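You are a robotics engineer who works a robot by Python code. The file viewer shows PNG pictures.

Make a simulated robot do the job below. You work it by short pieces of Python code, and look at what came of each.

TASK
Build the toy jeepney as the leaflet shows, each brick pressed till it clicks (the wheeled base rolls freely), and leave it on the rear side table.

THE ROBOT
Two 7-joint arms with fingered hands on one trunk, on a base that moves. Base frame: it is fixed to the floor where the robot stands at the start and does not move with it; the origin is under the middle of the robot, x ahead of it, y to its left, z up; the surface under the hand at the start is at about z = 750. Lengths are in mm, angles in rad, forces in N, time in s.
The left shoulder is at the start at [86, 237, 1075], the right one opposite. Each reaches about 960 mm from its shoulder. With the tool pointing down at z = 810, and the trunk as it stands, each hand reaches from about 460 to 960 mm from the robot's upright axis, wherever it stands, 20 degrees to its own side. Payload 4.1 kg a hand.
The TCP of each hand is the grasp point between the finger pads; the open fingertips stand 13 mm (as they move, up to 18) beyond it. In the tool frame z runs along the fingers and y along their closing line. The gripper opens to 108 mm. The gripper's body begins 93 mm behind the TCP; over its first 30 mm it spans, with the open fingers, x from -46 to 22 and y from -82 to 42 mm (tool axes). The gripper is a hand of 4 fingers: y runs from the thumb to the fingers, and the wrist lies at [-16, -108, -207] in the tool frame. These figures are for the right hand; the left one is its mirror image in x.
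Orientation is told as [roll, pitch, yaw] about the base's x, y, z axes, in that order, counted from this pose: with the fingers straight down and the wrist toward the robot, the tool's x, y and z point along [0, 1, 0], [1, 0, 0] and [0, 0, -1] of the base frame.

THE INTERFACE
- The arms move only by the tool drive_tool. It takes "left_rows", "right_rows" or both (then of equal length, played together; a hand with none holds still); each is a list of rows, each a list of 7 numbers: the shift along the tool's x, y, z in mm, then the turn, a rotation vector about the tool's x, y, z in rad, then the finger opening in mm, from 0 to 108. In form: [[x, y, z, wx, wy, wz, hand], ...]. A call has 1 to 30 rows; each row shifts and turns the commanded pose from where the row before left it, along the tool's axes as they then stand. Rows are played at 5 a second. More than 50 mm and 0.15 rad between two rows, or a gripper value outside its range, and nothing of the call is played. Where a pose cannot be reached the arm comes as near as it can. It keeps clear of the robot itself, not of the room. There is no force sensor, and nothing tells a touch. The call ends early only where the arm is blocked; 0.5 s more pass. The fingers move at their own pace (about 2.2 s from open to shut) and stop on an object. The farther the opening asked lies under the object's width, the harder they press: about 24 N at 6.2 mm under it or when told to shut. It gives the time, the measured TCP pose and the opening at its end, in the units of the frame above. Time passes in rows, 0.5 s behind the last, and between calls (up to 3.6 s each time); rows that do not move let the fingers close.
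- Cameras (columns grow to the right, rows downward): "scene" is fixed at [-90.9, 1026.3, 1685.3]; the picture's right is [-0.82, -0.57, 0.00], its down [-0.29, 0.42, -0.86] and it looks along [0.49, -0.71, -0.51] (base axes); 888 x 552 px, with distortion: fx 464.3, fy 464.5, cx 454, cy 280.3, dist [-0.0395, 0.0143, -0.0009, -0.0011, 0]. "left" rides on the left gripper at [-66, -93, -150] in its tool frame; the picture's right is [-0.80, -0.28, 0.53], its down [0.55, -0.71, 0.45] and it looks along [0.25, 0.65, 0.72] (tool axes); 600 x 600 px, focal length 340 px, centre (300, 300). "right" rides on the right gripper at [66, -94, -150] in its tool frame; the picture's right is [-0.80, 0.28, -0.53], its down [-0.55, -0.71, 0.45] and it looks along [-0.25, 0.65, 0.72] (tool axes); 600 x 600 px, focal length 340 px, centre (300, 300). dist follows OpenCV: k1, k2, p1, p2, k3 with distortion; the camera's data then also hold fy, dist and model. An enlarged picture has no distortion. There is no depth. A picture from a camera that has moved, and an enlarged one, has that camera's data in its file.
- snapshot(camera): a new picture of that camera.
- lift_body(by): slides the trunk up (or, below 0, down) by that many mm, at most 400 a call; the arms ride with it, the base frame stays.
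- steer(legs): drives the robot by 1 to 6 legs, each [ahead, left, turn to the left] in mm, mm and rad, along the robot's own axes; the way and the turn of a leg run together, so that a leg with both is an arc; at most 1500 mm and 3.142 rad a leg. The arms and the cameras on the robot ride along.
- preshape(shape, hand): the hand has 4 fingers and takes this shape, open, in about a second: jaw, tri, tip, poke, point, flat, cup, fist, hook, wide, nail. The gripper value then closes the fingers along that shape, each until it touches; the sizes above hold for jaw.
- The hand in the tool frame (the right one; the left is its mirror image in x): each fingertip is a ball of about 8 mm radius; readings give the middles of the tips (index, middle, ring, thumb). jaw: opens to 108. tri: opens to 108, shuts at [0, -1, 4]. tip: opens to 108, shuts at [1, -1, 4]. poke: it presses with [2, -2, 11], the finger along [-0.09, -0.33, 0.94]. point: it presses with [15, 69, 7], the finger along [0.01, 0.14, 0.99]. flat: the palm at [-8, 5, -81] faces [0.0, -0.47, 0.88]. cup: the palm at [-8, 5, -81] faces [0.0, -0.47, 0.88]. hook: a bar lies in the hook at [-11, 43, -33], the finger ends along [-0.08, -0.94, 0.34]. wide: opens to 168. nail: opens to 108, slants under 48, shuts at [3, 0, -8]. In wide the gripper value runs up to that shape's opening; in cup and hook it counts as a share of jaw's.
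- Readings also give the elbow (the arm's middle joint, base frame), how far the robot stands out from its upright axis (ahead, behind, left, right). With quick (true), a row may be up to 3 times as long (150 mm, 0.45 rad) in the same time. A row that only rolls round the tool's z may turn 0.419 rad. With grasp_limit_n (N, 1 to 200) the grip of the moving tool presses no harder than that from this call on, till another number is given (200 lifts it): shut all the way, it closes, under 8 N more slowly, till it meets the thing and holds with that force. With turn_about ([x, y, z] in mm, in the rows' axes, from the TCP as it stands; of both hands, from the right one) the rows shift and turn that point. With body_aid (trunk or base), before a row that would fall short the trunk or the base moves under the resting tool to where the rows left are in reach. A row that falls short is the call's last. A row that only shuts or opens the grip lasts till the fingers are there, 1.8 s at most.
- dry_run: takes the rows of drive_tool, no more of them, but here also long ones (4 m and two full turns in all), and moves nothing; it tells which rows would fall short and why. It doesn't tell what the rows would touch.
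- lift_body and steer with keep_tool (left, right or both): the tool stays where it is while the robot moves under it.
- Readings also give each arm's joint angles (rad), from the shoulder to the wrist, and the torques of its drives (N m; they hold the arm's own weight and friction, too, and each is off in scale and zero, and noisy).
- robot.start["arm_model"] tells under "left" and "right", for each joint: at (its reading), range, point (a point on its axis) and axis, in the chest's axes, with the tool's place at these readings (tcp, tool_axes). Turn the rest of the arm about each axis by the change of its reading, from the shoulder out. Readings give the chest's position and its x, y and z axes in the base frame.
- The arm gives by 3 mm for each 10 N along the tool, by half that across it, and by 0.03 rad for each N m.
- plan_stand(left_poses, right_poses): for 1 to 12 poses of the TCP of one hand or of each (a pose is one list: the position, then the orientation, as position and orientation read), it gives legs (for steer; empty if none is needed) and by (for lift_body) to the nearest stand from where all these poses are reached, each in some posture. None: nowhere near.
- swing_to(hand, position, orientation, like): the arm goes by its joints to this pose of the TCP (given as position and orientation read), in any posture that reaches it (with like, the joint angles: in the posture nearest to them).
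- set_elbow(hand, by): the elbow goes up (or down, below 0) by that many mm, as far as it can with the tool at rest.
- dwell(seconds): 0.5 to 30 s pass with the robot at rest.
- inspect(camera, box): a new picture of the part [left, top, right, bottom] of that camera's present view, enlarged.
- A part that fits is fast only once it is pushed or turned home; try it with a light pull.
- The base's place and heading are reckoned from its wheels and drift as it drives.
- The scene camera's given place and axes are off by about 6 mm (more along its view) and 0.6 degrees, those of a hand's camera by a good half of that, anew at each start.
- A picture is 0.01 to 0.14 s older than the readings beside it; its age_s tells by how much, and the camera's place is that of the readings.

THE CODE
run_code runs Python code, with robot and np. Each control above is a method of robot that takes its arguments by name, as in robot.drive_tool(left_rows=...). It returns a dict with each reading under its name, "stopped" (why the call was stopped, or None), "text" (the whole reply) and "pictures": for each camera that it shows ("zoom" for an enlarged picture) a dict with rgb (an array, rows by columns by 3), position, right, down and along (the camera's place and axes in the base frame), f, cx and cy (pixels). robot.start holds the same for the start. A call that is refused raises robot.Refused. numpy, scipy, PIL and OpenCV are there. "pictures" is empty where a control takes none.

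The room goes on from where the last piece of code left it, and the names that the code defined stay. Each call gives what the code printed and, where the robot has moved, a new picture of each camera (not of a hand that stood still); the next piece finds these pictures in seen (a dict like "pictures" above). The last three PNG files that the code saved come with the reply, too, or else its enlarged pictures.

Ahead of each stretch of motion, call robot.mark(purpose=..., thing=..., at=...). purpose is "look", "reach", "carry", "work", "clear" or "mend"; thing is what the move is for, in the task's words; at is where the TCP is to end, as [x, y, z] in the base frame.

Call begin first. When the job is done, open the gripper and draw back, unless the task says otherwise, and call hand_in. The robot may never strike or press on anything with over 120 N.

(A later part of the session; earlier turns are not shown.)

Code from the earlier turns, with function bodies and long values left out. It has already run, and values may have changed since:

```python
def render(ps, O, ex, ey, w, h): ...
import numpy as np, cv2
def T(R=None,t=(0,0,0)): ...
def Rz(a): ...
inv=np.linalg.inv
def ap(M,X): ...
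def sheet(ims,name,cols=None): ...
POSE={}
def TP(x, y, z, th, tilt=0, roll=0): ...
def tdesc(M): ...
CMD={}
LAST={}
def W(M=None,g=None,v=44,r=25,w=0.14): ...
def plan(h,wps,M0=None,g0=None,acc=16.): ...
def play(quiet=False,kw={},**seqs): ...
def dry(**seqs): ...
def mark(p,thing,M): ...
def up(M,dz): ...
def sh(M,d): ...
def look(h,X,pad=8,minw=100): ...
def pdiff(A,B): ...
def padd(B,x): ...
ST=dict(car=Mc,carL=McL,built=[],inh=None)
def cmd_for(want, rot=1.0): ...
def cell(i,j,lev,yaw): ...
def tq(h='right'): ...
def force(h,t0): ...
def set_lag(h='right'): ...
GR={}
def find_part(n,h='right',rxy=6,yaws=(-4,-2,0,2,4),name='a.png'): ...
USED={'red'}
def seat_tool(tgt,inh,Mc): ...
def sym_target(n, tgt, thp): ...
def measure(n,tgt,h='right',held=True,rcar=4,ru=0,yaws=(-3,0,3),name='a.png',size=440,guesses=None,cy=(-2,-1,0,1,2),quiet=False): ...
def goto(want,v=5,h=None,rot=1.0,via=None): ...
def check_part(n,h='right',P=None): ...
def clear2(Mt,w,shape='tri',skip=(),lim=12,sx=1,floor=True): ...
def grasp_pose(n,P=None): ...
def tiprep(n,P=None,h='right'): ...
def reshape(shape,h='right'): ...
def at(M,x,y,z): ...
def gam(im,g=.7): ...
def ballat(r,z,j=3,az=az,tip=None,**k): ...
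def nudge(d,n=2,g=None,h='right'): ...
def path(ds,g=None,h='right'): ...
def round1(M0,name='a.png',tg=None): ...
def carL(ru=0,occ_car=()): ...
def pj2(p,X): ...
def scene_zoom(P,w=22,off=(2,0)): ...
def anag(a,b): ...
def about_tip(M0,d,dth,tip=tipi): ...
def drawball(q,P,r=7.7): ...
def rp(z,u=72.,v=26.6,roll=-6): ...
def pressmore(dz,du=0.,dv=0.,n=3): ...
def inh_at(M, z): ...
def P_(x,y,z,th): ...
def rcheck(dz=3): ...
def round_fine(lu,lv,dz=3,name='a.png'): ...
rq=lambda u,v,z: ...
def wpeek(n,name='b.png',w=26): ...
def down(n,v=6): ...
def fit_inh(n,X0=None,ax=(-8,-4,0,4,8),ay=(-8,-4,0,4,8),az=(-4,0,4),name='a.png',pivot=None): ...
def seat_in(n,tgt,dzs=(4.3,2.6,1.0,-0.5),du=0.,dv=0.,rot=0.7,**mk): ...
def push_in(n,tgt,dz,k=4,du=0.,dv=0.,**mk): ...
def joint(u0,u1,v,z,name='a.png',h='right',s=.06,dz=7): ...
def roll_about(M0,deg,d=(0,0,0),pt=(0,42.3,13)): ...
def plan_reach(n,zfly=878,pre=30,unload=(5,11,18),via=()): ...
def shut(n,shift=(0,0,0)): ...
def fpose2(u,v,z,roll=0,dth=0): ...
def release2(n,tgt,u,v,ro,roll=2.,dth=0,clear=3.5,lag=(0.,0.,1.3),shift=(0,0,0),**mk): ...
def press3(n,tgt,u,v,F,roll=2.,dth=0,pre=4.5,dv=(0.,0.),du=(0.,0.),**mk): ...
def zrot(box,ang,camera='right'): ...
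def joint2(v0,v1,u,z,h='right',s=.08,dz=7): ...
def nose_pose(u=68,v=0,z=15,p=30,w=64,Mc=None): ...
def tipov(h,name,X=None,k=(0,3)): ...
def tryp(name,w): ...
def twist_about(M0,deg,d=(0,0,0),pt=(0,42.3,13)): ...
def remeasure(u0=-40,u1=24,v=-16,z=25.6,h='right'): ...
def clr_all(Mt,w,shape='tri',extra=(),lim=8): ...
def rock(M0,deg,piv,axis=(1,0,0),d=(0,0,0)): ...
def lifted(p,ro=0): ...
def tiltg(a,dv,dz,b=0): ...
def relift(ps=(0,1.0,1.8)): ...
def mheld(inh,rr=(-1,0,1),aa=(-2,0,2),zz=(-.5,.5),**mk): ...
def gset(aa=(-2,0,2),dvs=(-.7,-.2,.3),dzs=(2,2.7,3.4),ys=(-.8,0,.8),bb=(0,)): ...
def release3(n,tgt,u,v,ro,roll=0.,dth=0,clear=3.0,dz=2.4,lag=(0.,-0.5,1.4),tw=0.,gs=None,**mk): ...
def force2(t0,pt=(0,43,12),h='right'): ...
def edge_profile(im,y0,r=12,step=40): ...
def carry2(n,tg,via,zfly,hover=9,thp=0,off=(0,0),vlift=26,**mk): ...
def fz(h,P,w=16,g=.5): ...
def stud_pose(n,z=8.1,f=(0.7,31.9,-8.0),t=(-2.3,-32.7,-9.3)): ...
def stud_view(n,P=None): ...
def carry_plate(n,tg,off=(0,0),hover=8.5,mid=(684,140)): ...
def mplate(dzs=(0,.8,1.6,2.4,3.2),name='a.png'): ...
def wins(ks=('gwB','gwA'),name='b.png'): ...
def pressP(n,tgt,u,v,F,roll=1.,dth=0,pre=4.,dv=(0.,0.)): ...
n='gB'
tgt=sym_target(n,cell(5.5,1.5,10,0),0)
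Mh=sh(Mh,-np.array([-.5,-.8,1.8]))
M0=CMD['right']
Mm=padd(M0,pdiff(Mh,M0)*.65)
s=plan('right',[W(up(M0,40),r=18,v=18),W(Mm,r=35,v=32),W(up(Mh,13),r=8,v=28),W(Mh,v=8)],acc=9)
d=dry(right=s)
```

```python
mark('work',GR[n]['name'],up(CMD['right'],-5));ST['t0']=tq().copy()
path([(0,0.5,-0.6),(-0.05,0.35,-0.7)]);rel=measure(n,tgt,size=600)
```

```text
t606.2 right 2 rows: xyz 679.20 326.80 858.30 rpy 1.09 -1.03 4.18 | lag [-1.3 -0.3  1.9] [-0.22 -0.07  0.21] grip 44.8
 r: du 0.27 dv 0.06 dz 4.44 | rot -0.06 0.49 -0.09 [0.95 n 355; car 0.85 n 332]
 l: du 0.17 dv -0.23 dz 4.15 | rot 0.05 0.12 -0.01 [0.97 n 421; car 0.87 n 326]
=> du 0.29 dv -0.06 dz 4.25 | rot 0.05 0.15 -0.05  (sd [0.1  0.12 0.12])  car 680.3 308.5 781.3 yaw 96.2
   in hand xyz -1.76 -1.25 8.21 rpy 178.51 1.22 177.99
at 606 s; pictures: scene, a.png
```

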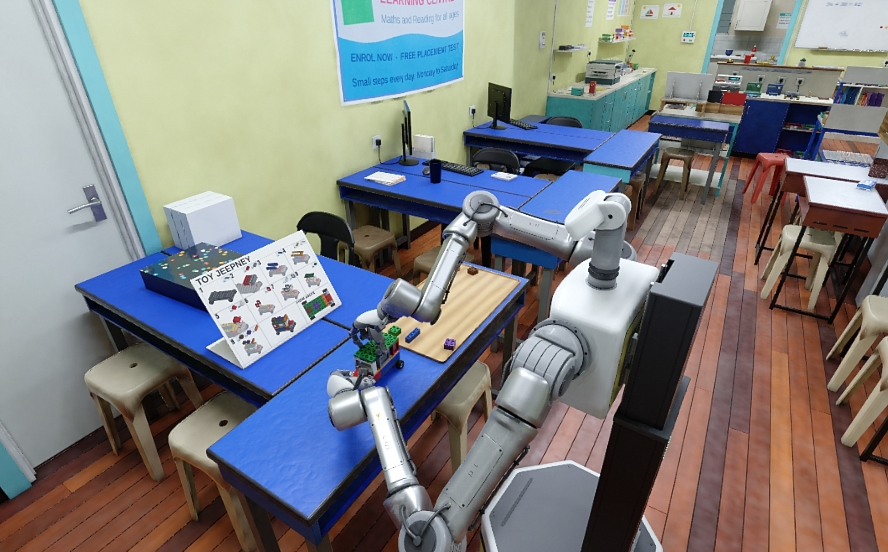

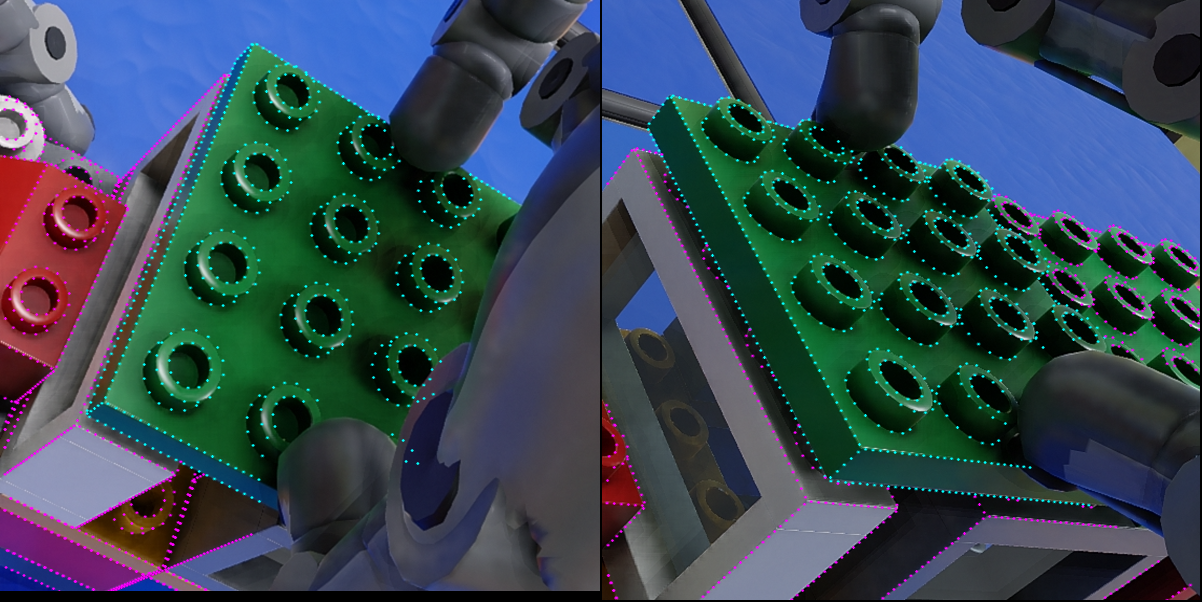

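```python
path([(-0.25,-0.05,-0.6),(-0.05,-0.05,-1.0),(0,0,-1.3),(0,0,-1.3)]);print(force('right',ST['t0']))
rel=measure(n,tgt,size=600)
```

```text
t607.5 right 4 rows: xyz 679.80 326.50 856.20 rpy 1.09 -1.03 4.18 | lag [-0.8 -0.3  4. ] [-0.22 -0.07  0.21] grip 45.4
[0.7 1.7 5.3]
 r: du -0.10 dv 0.09 dz 3.45 | rot -0.03 0.56 -0.07 [0.92 n 356; car 0.86 n 330]
 l: du -0.19 dv -0.13 dz 3.33 | rot 0.14 0.12 0.03 [0.96 n 421; car 0.88 n 323]
=> du -0.02 dv 0.08 dz 3.44 | rot 0.16 0.15 -0.04  (sd [0.1  0.12 0.12])  car 680.6 308.5 780.8 yaw 96.3
   in hand xyz -1.76 -1.70 7.65 rpy 178.33 1.27 177.94
at 607 s; pictures: scene, a.png
```

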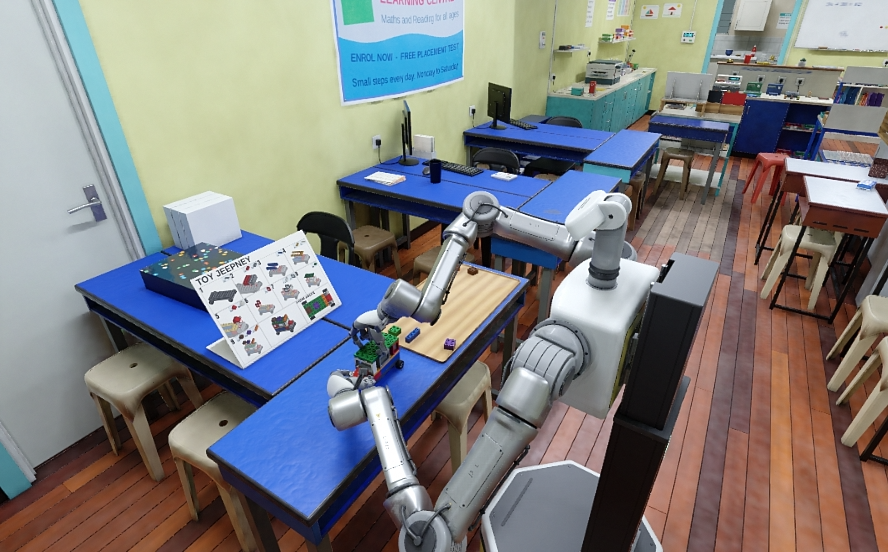

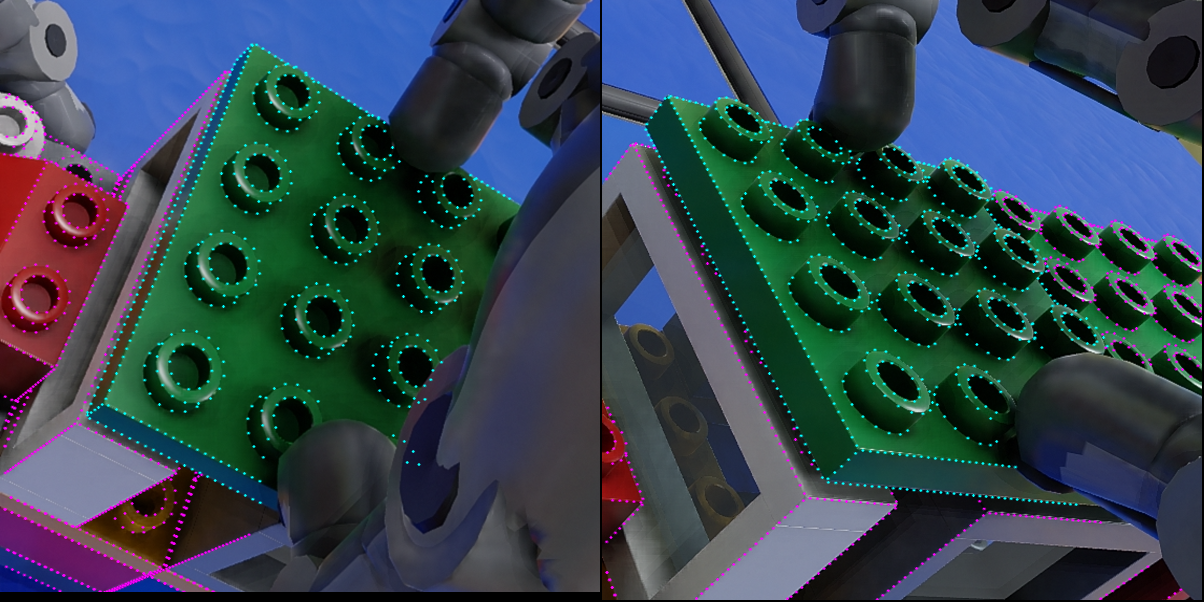

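```python
M0=CMD['right'];Mp0=M0.copy();mark('work',GR[n]['name'],up(M0,-16))
S=[(rock(M0,0.2*z,(16,0,73),d=(0,0,-z)),0.) for z in(3,6,9,12,15)]
play(right=S);print(force('right',ST['t0']),LAST['right_fingertips']);rel=mplate()
```

```text
t609.0 right 5 rows: xyz 681.20 326.90 851.70 rpy 1.89 1.09 3.95 | lag [ 0.8  0.1 14.6] [ 0.76 -0.88 -0.04] grip 46.4
[-2.8  3.8 27.8] [[1.0, 27.7, -9.9], [-8.2, -3.0, -62.0], [-26.8, -6.0, -69.5], [-1.9, -33.8, -9.8]]
 r: du 0.00 dv 0.26 dz 0.28 | rot 0.27 0.42 -0.09 [0.93 n 349; car 0.85 n 318]
 l: du -0.40 dv -0.32 dz -0.10 | rot 0.20 0.29 0.10 [0.95 n 366; car 0.89 n 351]
=> du 0.00 dv 0.11 dz 0.15 | rot 0.30 0.27 -0.02  (sd [0.1  0.11 0.12])  car 679.4 309.5 780.1 yaw 96.3
   tips [[17.0, -31.0, 79.7], [7.4, -0.5, 131.8], [16.7, 30.6, 80.3]]
at 609 s; pictures: scene, right, a.png
```

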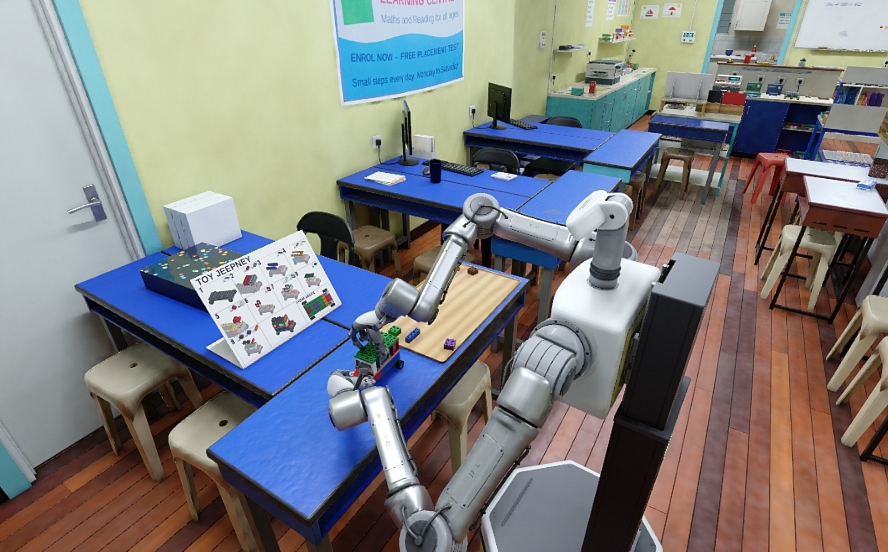

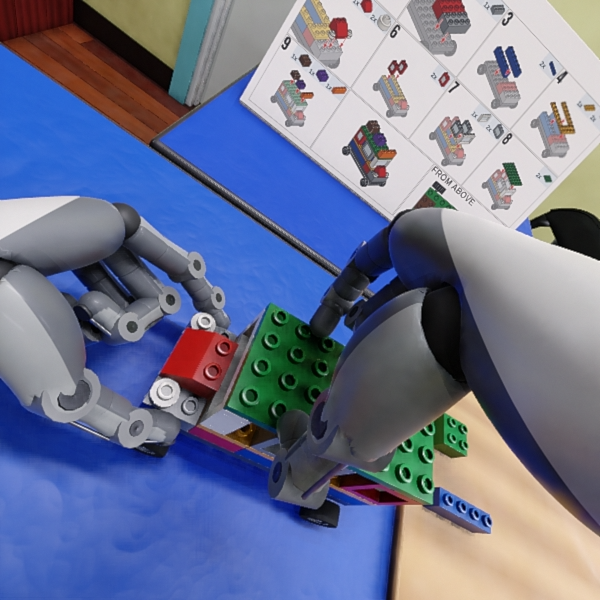

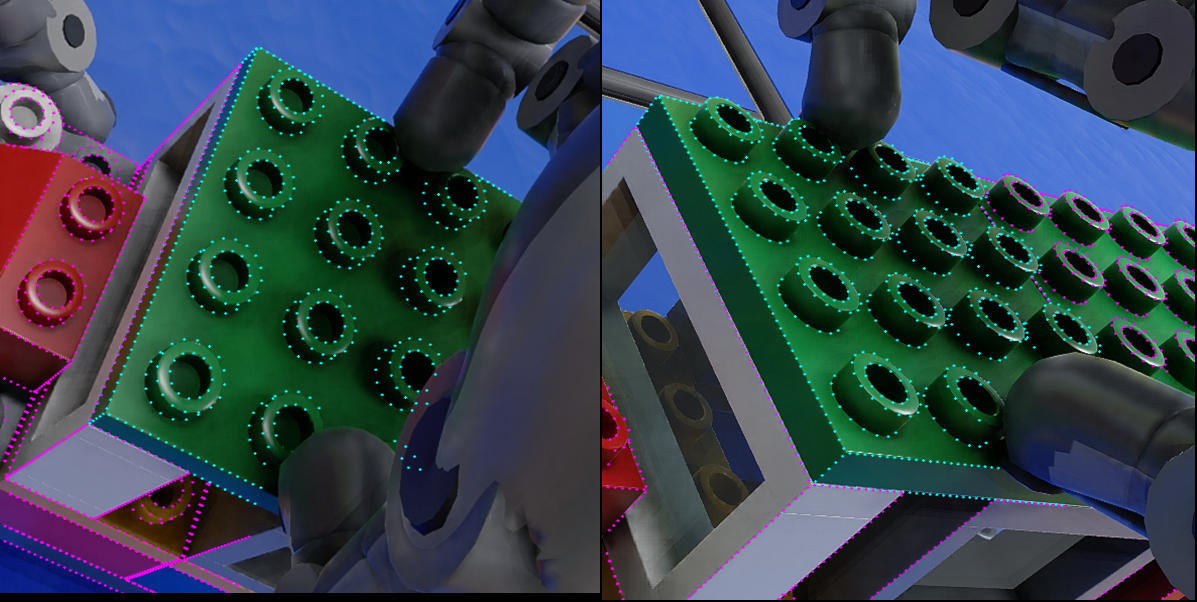

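```python
S=[(rock(Mp0,a,(16,0,73),d=(0,0,-z)),0.) for a,z in((3.3,18),(3.5,21.5))]
play(right=S);print(force('right',ST['t0']),LAST['right_fingertips']);rel=mplate()
a,_=joint(-30,52,32,64,h='left',s=.07,dz=8);a2,_=joint(-30,52,32,64,s=.07,dz=8);a3=joint2(-36,36,48,64,h='left')
sheet([a,a2,a3],'b.png',cols=1)
```

```text
t609.9 right 2 rows: xyz 681.90 325.90 850.30 rpy 1.95 1.26 4.01 | lag [ 1.5 -0.9 19.8] [ 0.86 -1.2   0.01] grip 47.5
[-2.2  4.9 39.7] [[0.8, 28.5, -11.1], [-8.2, -3.0, -62.0], [-26.8, -6.0, -69.5], [-2.0, -34.3, -10.6]]
 r: du -0.04 dv 0.19 dz 0.20 | rot 0.23 0.55 -0.05 [0.93 n 349; car 0.86 n 309]
 l: du -0.31 dv -0.26 dz -0.15 | rot 0.10 0.45 0.09 [0.95 n 343; car 0.87 n 315]
=> du -0.06 dv 0.03 dz 0.01 | rot 0.16 0.43 0.01  (sd [0.11 0.12 0.12])  car 679.3 308.0 780.2 yaw 96.3
   tips [[16.8, -32.0, 79.6], [7.3, -0.9, 130.7], [16.5, 30.9, 80.0]]
at 610 s; pictures: scene, a.png, b.png
```

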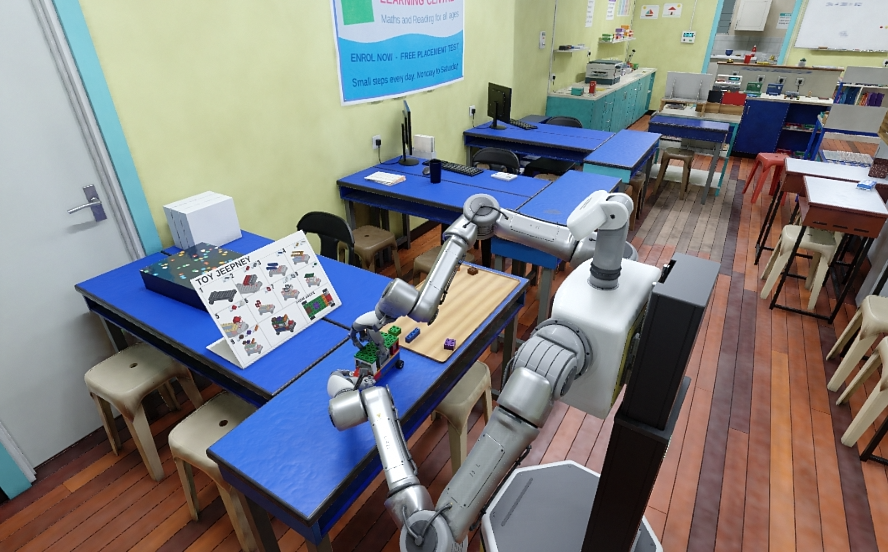

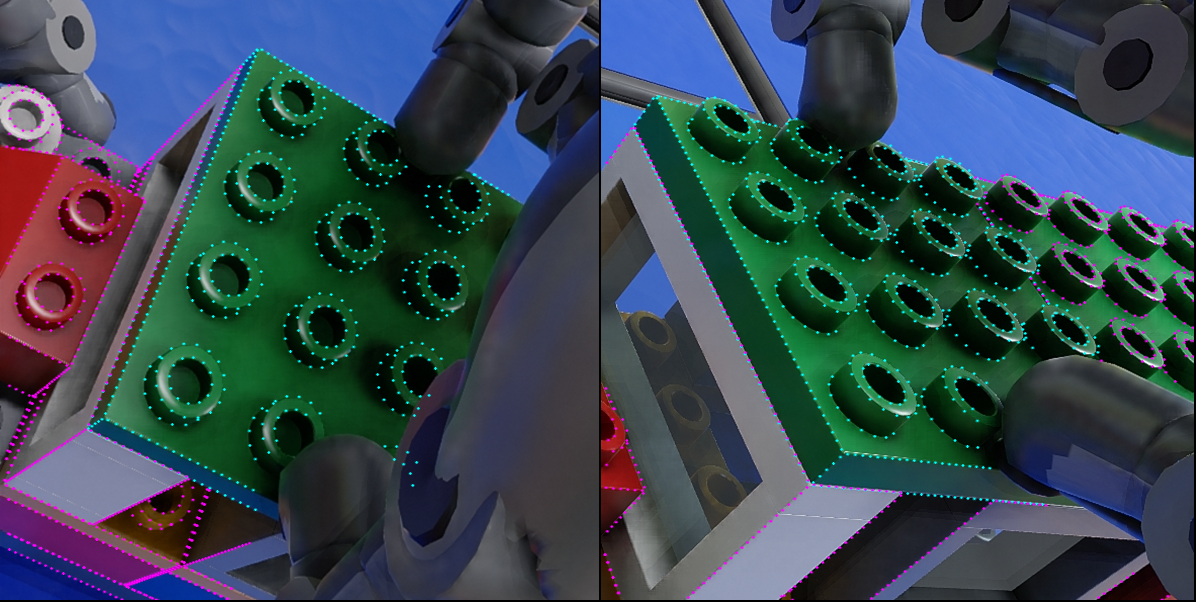

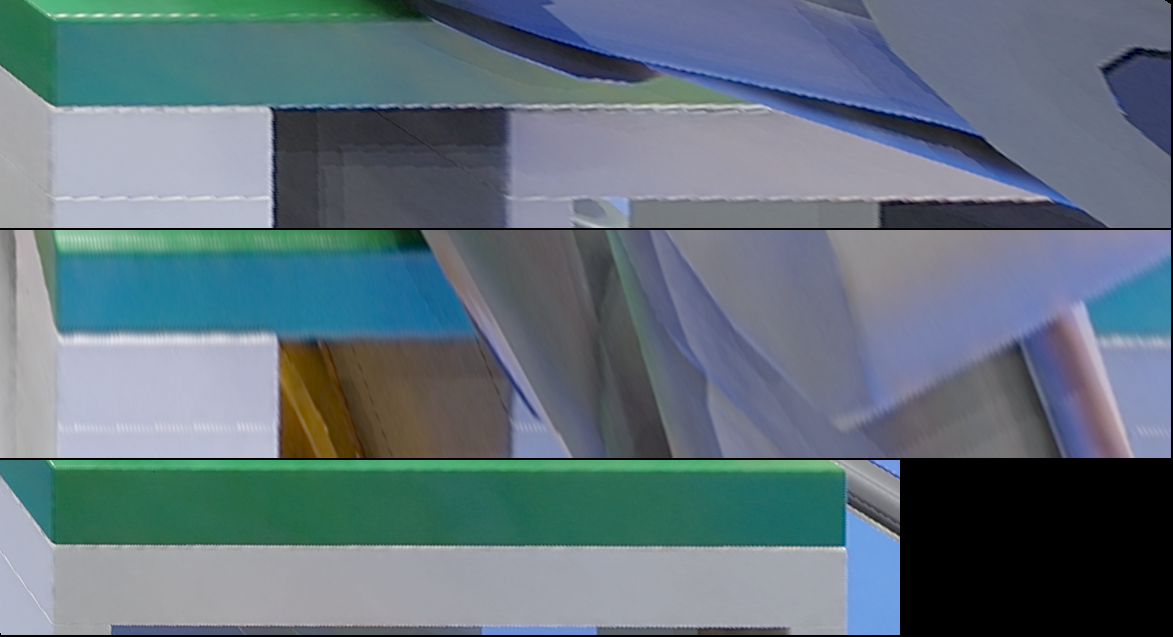

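```python
tgtB=tgt.copy();n='purple';GR[n]=dict(name='purple 2x2 brick',th=20,z=19.3,w=31.6,open=42,sq=7,shape='tri',off=(0.3,0.3))
Mg=grasp_pose(n);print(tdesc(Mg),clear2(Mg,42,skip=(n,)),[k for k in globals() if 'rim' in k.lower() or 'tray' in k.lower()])
mark('clear','green 4x4 plate',up(Mp0,24))
S=[(rock(Mp0,a,(16,0,73),d=(0,0,z)),g) for a,z,g in((3,-16,0.),(2,-10.5,0.),(1,-5,0.),(.3,-1,0.),(0,2,50),(0,6,52),(0,15,56),(0,25,60))]
play(right=S,quiet=True);reshape('tri')
r_=measure('gB',tgtB,held=False,size=560);ST['built'].append(('gB',tgtB))
a,_=joint(-84,52,32,64,h='left',s=.11,dz=9);a2,_=joint(-50,20,32,66,h='left',s=.06,dz=8);sheet([a,a2],'b.png',cols=1)
```

```text
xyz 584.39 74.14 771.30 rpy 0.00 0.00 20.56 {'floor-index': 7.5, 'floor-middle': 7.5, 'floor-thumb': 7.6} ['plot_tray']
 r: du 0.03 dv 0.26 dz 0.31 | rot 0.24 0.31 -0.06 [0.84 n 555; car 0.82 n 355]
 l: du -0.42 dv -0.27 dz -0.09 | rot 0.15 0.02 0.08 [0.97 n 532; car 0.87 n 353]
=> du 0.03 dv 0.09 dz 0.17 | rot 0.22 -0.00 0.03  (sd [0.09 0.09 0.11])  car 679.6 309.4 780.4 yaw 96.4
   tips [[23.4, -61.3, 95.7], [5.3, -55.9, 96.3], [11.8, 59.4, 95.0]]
at 613 s; pictures: scene, right, a.png, b.png
```

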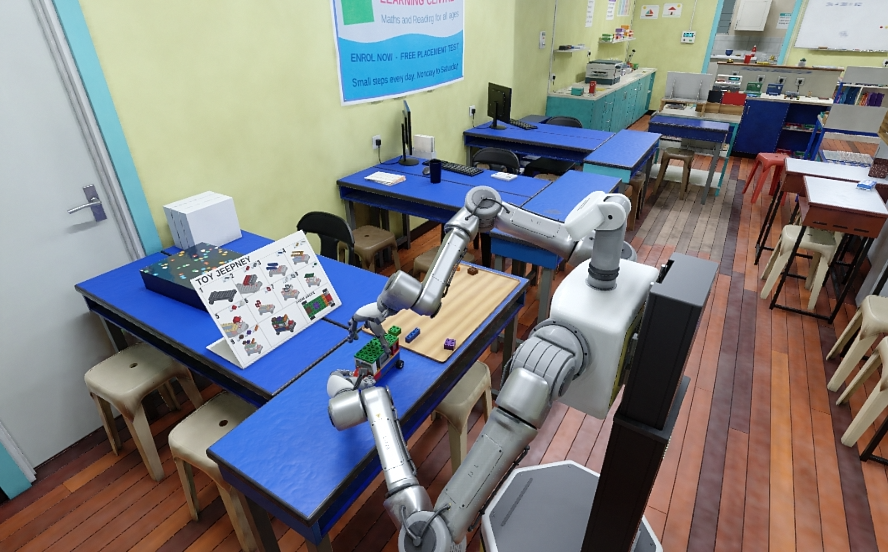

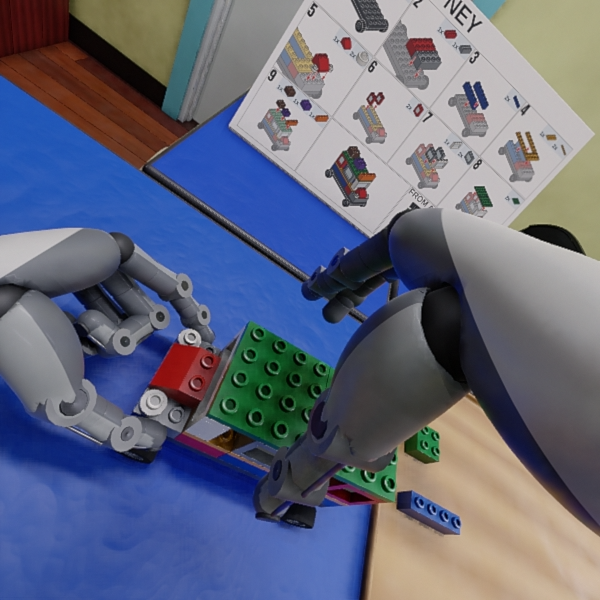

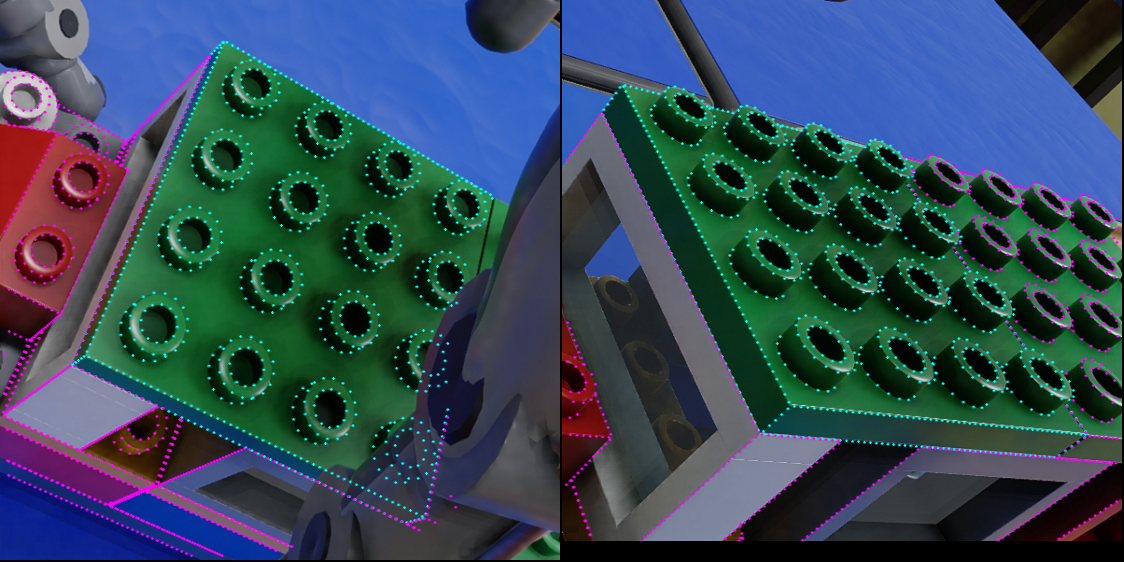

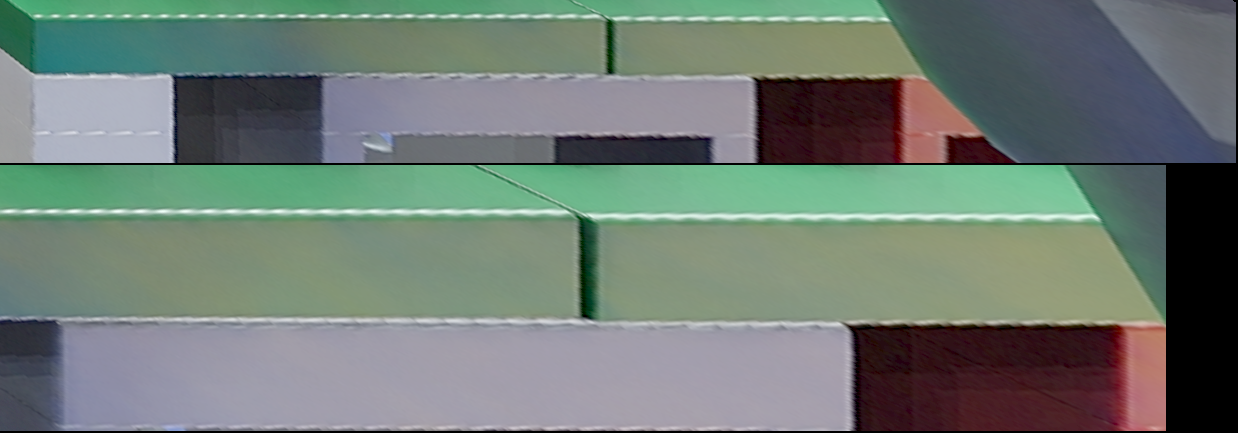

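```python
M0=CMD['right'];Mg=grasp_pose(n);Mpre=up(Mg,26);mark('reach',GR[n]['name'],Mg)
s=plan('right',[W(up(M0,10),90,v=20,r=8),W(at(M0,612,175,884),50,r=40),W(up(Mpre,36),42,r=22),W(Mpre,42,v=20)],g0=108)
d=dry(right=s);print(len(s),d[:22]);assert d.startswith('every')
for k,(M_,g) in enumerate(s):
    c=clear2(M_,g,skip=(n,),lim=8,floor=False)
    if c: print(k,c)
play(right=s);print(find_part(n,rxy=8))
```

```text
11 every row is in reach

t615.6 right 11 rows: xyz 583.20 72.60 798.50 rpy 0.00 -0.11 20.68 | lag [-1.2 -1.5  1.2] [ 0.04 -0.11  0.12] grip 42.6
purple xyz 580.84 74.40 751.98 rpy 0.15 0.23 20.90 inl 0.97 n 231 med 0.03 moved [-3.4  0.6 -0. ]
0.97
at 616 s; pictures: scene, right, a.png
```

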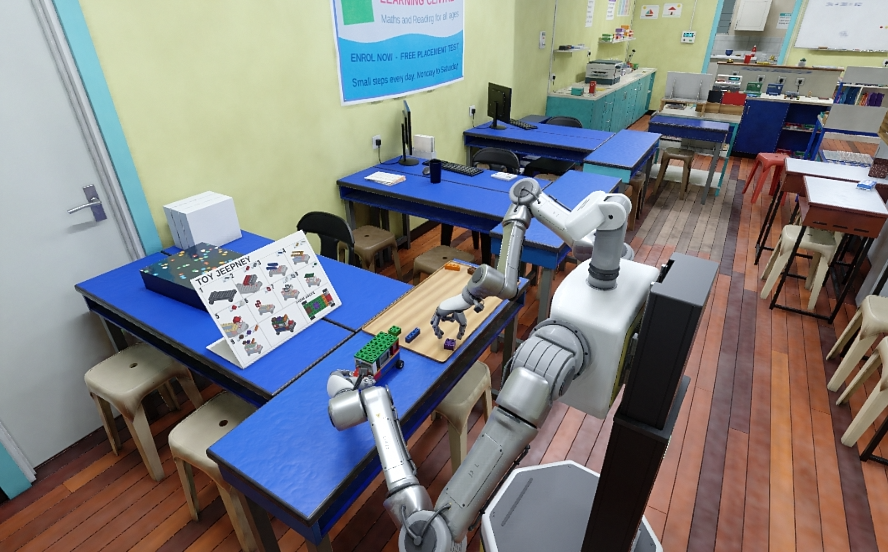

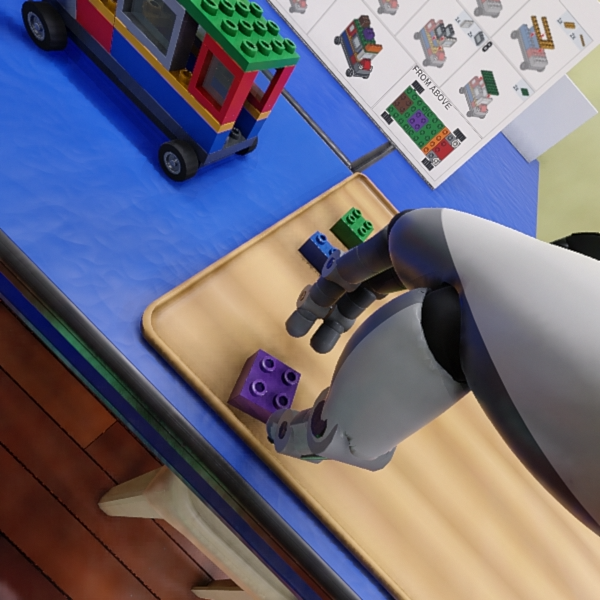

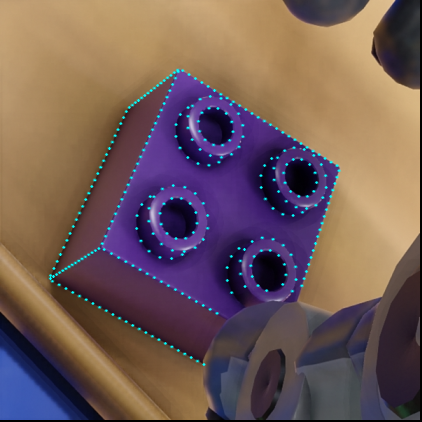

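```python
p=robot.snapshot(camera='right')['pictures']['right']
def topview(p,cx,cy,z,w=45,s=.12): return gam(render([p],np.array([cx+w,cy+w,z]),np.array([0,-s,0]),np.array([-s,0,0]),int(2*w/s),int(2*w/s)),.7)
q=look('right',np.array([[570+a,74+b,755] for a in(-40,40) for b in(-40,40)]),1)
im=topview(q,565,74,758.5).copy();s_=.12
f=lambda X:(int((74+45-X[1])/s_),int((565+45-X[0])/s_))
for x in range(530,600,10): cv2.line(im,f((x,119)),f((x,29)),(0,120,255),1);cv2.putText(im,str(x),f((x,118)),0,.45,(255,0,0))
for th,w in((20.9,40),(110.9,40)):
    Mg=TP(*POSE[n][:3,3],th)
    for t in([9,w/2+8,0],[-9.5,w/2+8,0],[0.6-.073*w,-w/2-8,0]): cv2.circle(im,f(ap(Mg,np.array(t))),int(8.3/s_),(0,255,0) if th<90 else (255,0,0),1)
sheet([im],'a.png')
```

```text
at 616 s; pictures: a.png
```

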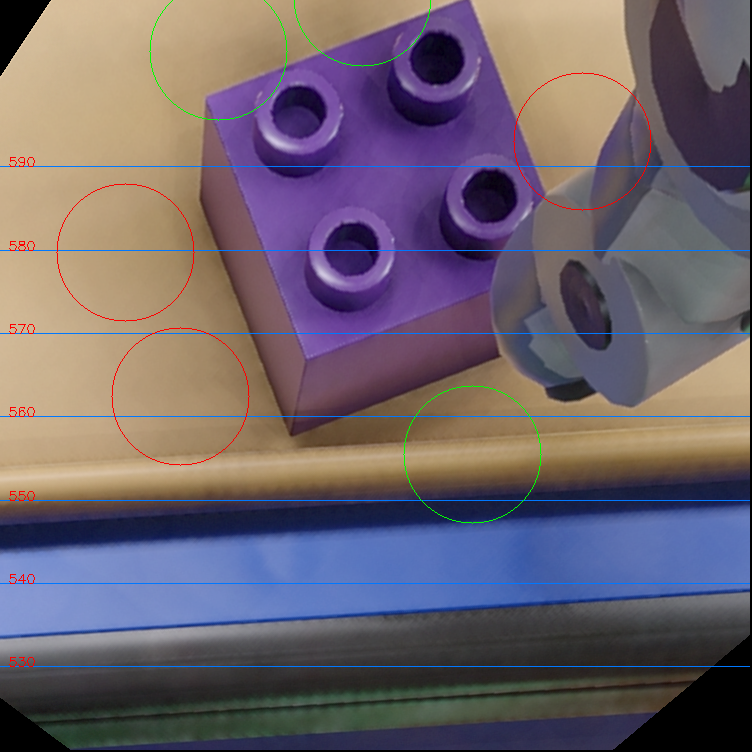

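```python
GR[n].update(z=20.4,open=39);M=down(n)
```

```text
[]
t616.9 right 4 rows: xyz 581.90 74.70 774.30 rpy -0.06 0.11 21.20 | lag [ 0.3 -1.7  2.7] [-0.01  0.11  0.35] grip 39.4
[-0.   0.5  3.1]
in tool xyz -0.38 -0.63 22.11 rpy -179.96 -0.18 90.28 inl 0.96 n 219 med 0.05 | z 752.2 tips [[9.1, 27.1, 4.5], [-8.7, 27.6, 4.2], [-26.6, -7.5, -59.2], [-2.2, -27.6, 2.4]]
   tips in part frame [[27.7, 8.1, 17.6], [28.3, -9.7, 17.9], [-26.9, -3.5, 19.8]] tool [[9.1, 27.1, 4.5], [-8.7, 27.6, 4.2], [-2.2, -27.6, 2.4]]
at 617 s; pictures: scene, right, a.png
```

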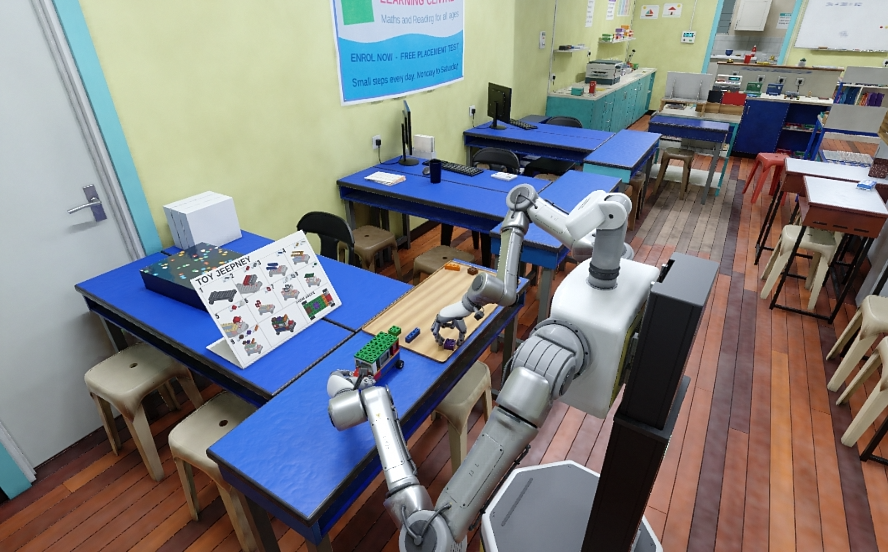

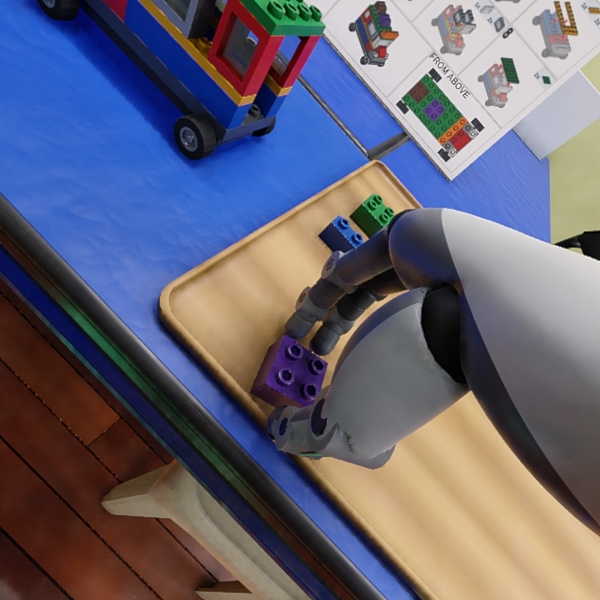

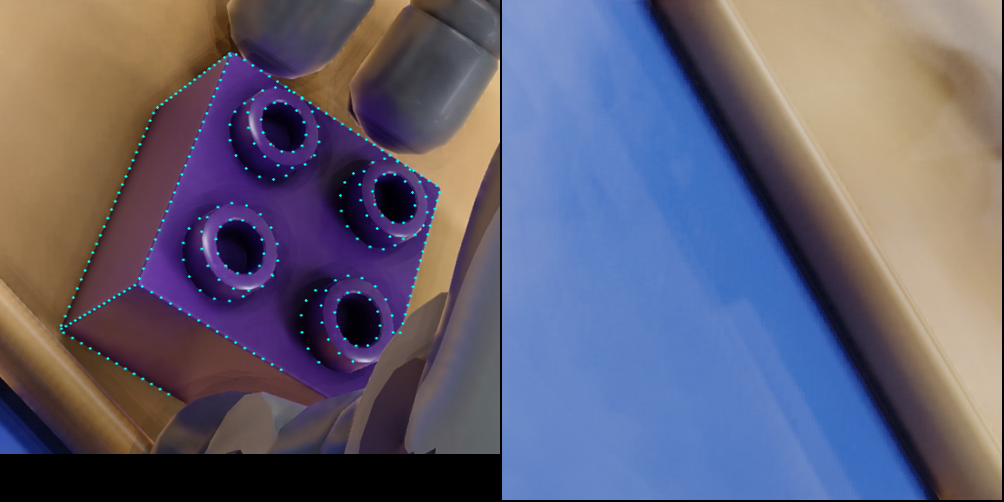

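```python
M0=CMD['right'];mark('reach',GR[n]['name'],M0@T(t=(0,5.5,2.5)))
S=[(M0@T(t=(0,y,z)),39) for y,z in((2.5,-1.2),(5.5,-1.0),(8,0.3),(8,2.0))]
play(right=S);print(force('right',ST['t0']));M=check_part(n,P=sh(ST['pM'],Rz(21)@np.array([4.,0,0])));tiprep(n,M)
```

```text
t618.2 right 4 rows: xyz 586.90 77.80 774.40 rpy 0.11 0.52 21.26 | lag [-2.2 -1.5  4.8] [0.01 0.54 0.41] grip 41.6
[-4.1 -1.9  8.3]
in tool xyz -0.74 -6.36 21.99 rpy 179.92 0.15 90.44 inl 0.95 n 215 med 0.04 | z 752.6 tips [[9.1, 27.1, 4.5], [-8.7, 27.6, 4.2], [-26.6, -7.5, -59.2], [-2.2, -32.0, 4.1]]
   tips in part frame [[32.2, 10.1, 17.1], [32.8, -7.7, 17.4], [-26.8, -1.6, 18.0]] tool [[9.1, 27.1, 4.5], [-8.7, 27.6, 4.2], [-2.2, -32.0, 4.1]]
at 618 s; pictures: scene, right, a.png
```

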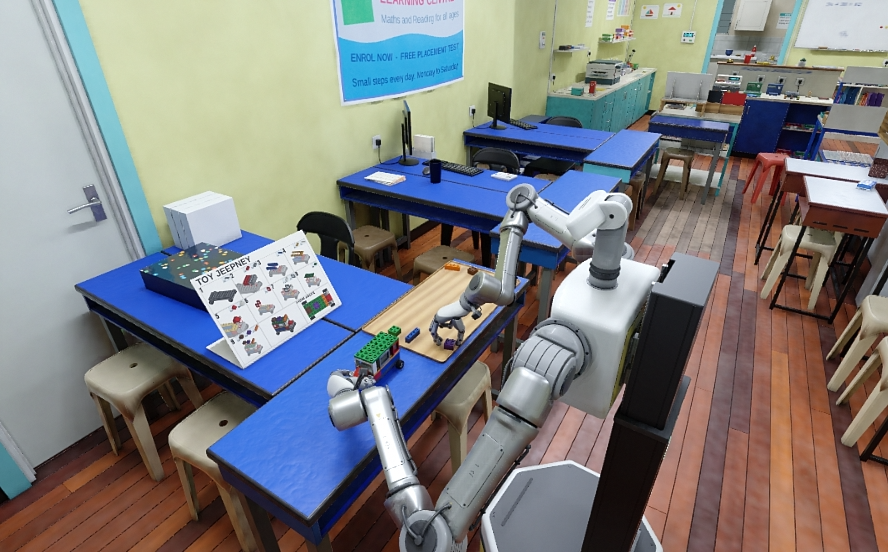

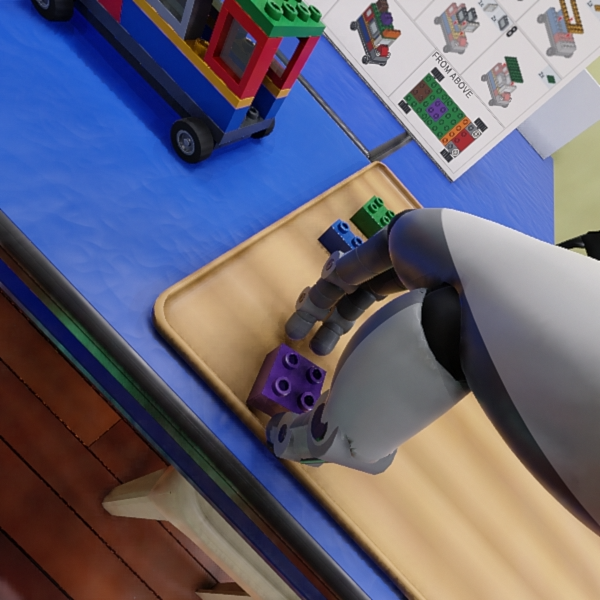

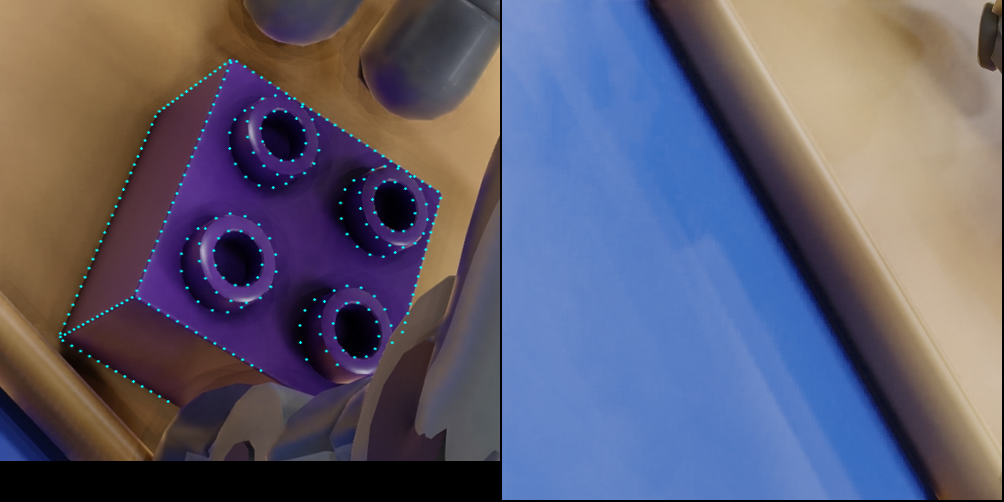

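```python
M0=CMD['right'];mark('mend',GR[n]['name'],M0@T(t=(0,2,0)))
S=[(M0@T(t=(0,y,z)),39) for y,z in((-3,-3.5),(-4,-6.5),(-1,-6.8),(2,-6.5),(4.5,-6),(4.5,-3.5),(4,-1))]
play(right=S);print(force('right',ST['t0']));M=check_part(n,P=sh(ST['pM'],Rz(21)@np.array([8.,0,0])));tiprep(n,M)
```

```text
t620.1 right 7 rows: xyz 591.90 79.00 773.50 rpy 0.00 0.00 21.08 | lag [-0.9 -1.7  2.9] [0.08 0.02 0.24] grip 38.5
[ 1.8  1.  -1.3]
in tool xyz -1.46 -2.60 20.26 rpy 179.97 -0.29 90.04 inl 0.97 n 193 med 0.05 | z 753.2 tips [[9.1, 27.1, 4.5], [-8.7, 27.6, 4.2], [-26.6, -7.5, -59.2], [-2.0, -27.4, 2.6]]
   tips in part frame [[28.7, 9.7, 15.8], [29.2, -8.1, 16.1], [-25.8, -1.3, 17.7]] tool [[9.1, 27.1, 4.5], [-8.7, 27.6, 4.2], [-2.0, -27.4, 2.6]]
at 620 s; pictures: scene, right, a.png
```

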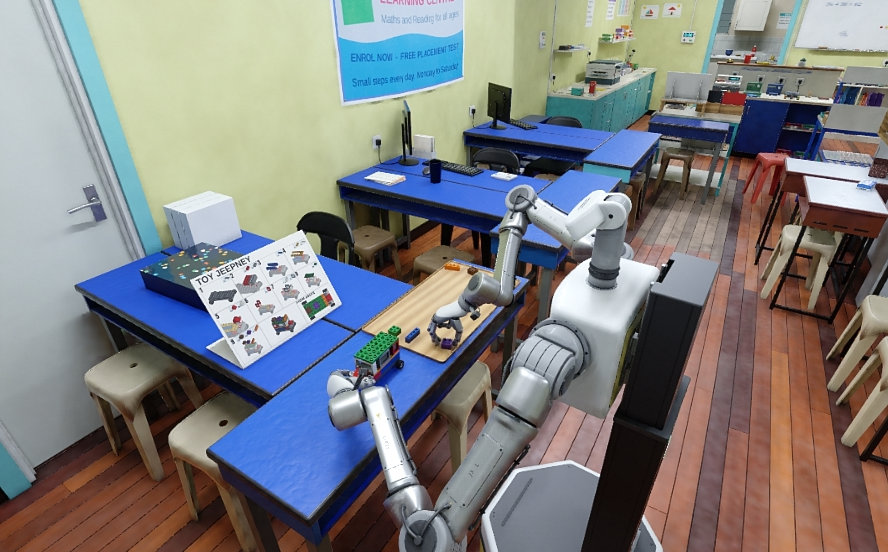

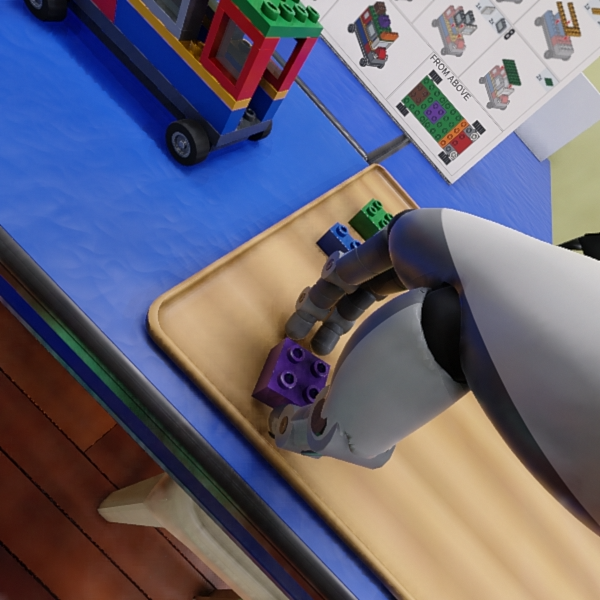

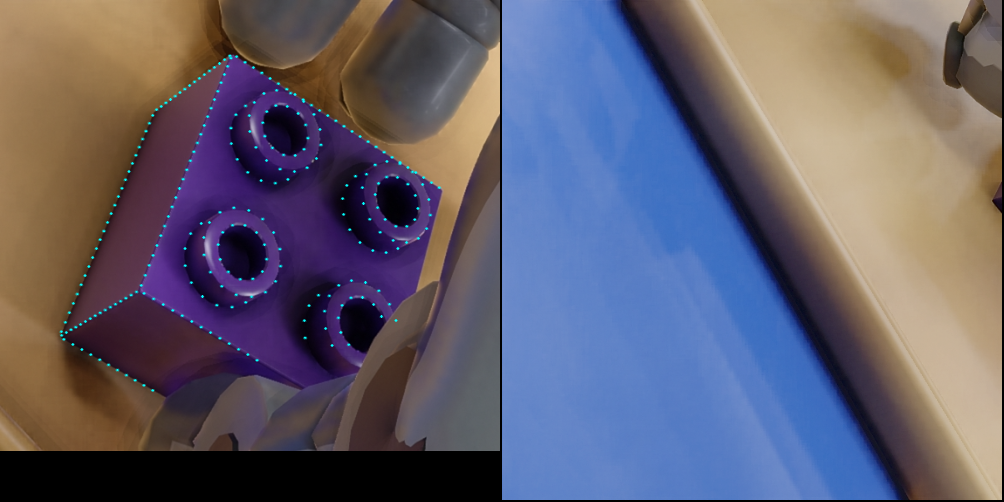

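```python
GR[n]['z']=18.3;mark('reach',GR[n]['name'],CMD['right']@T(t=(-1,-1.2,2.1)));r=shut(n,shift=(-1.0,-1.2,2.1));print(force('right',ST['t0']))
```

```text
t621.9 right 5 rows: xyz 591.10 77.50 770.30 rpy 0.00 -0.06 21.08 | lag [-1.  -1.8  1.8] [ 0.11 -0.03  0.24] grip 27.4
in tool xyz -0.21 0.66 17.31 rpy 179.91 -0.71 89.16 inl 0.97 n 170 med 0.06
   tips in part [[21.5, 9.9, 14.2], [21.9, -10.4, 13.4], [-21.7, -1.0, 15.4]]
[ 1.6  1.3 -1.5]
at 622 s; pictures: scene, right, b.png
```

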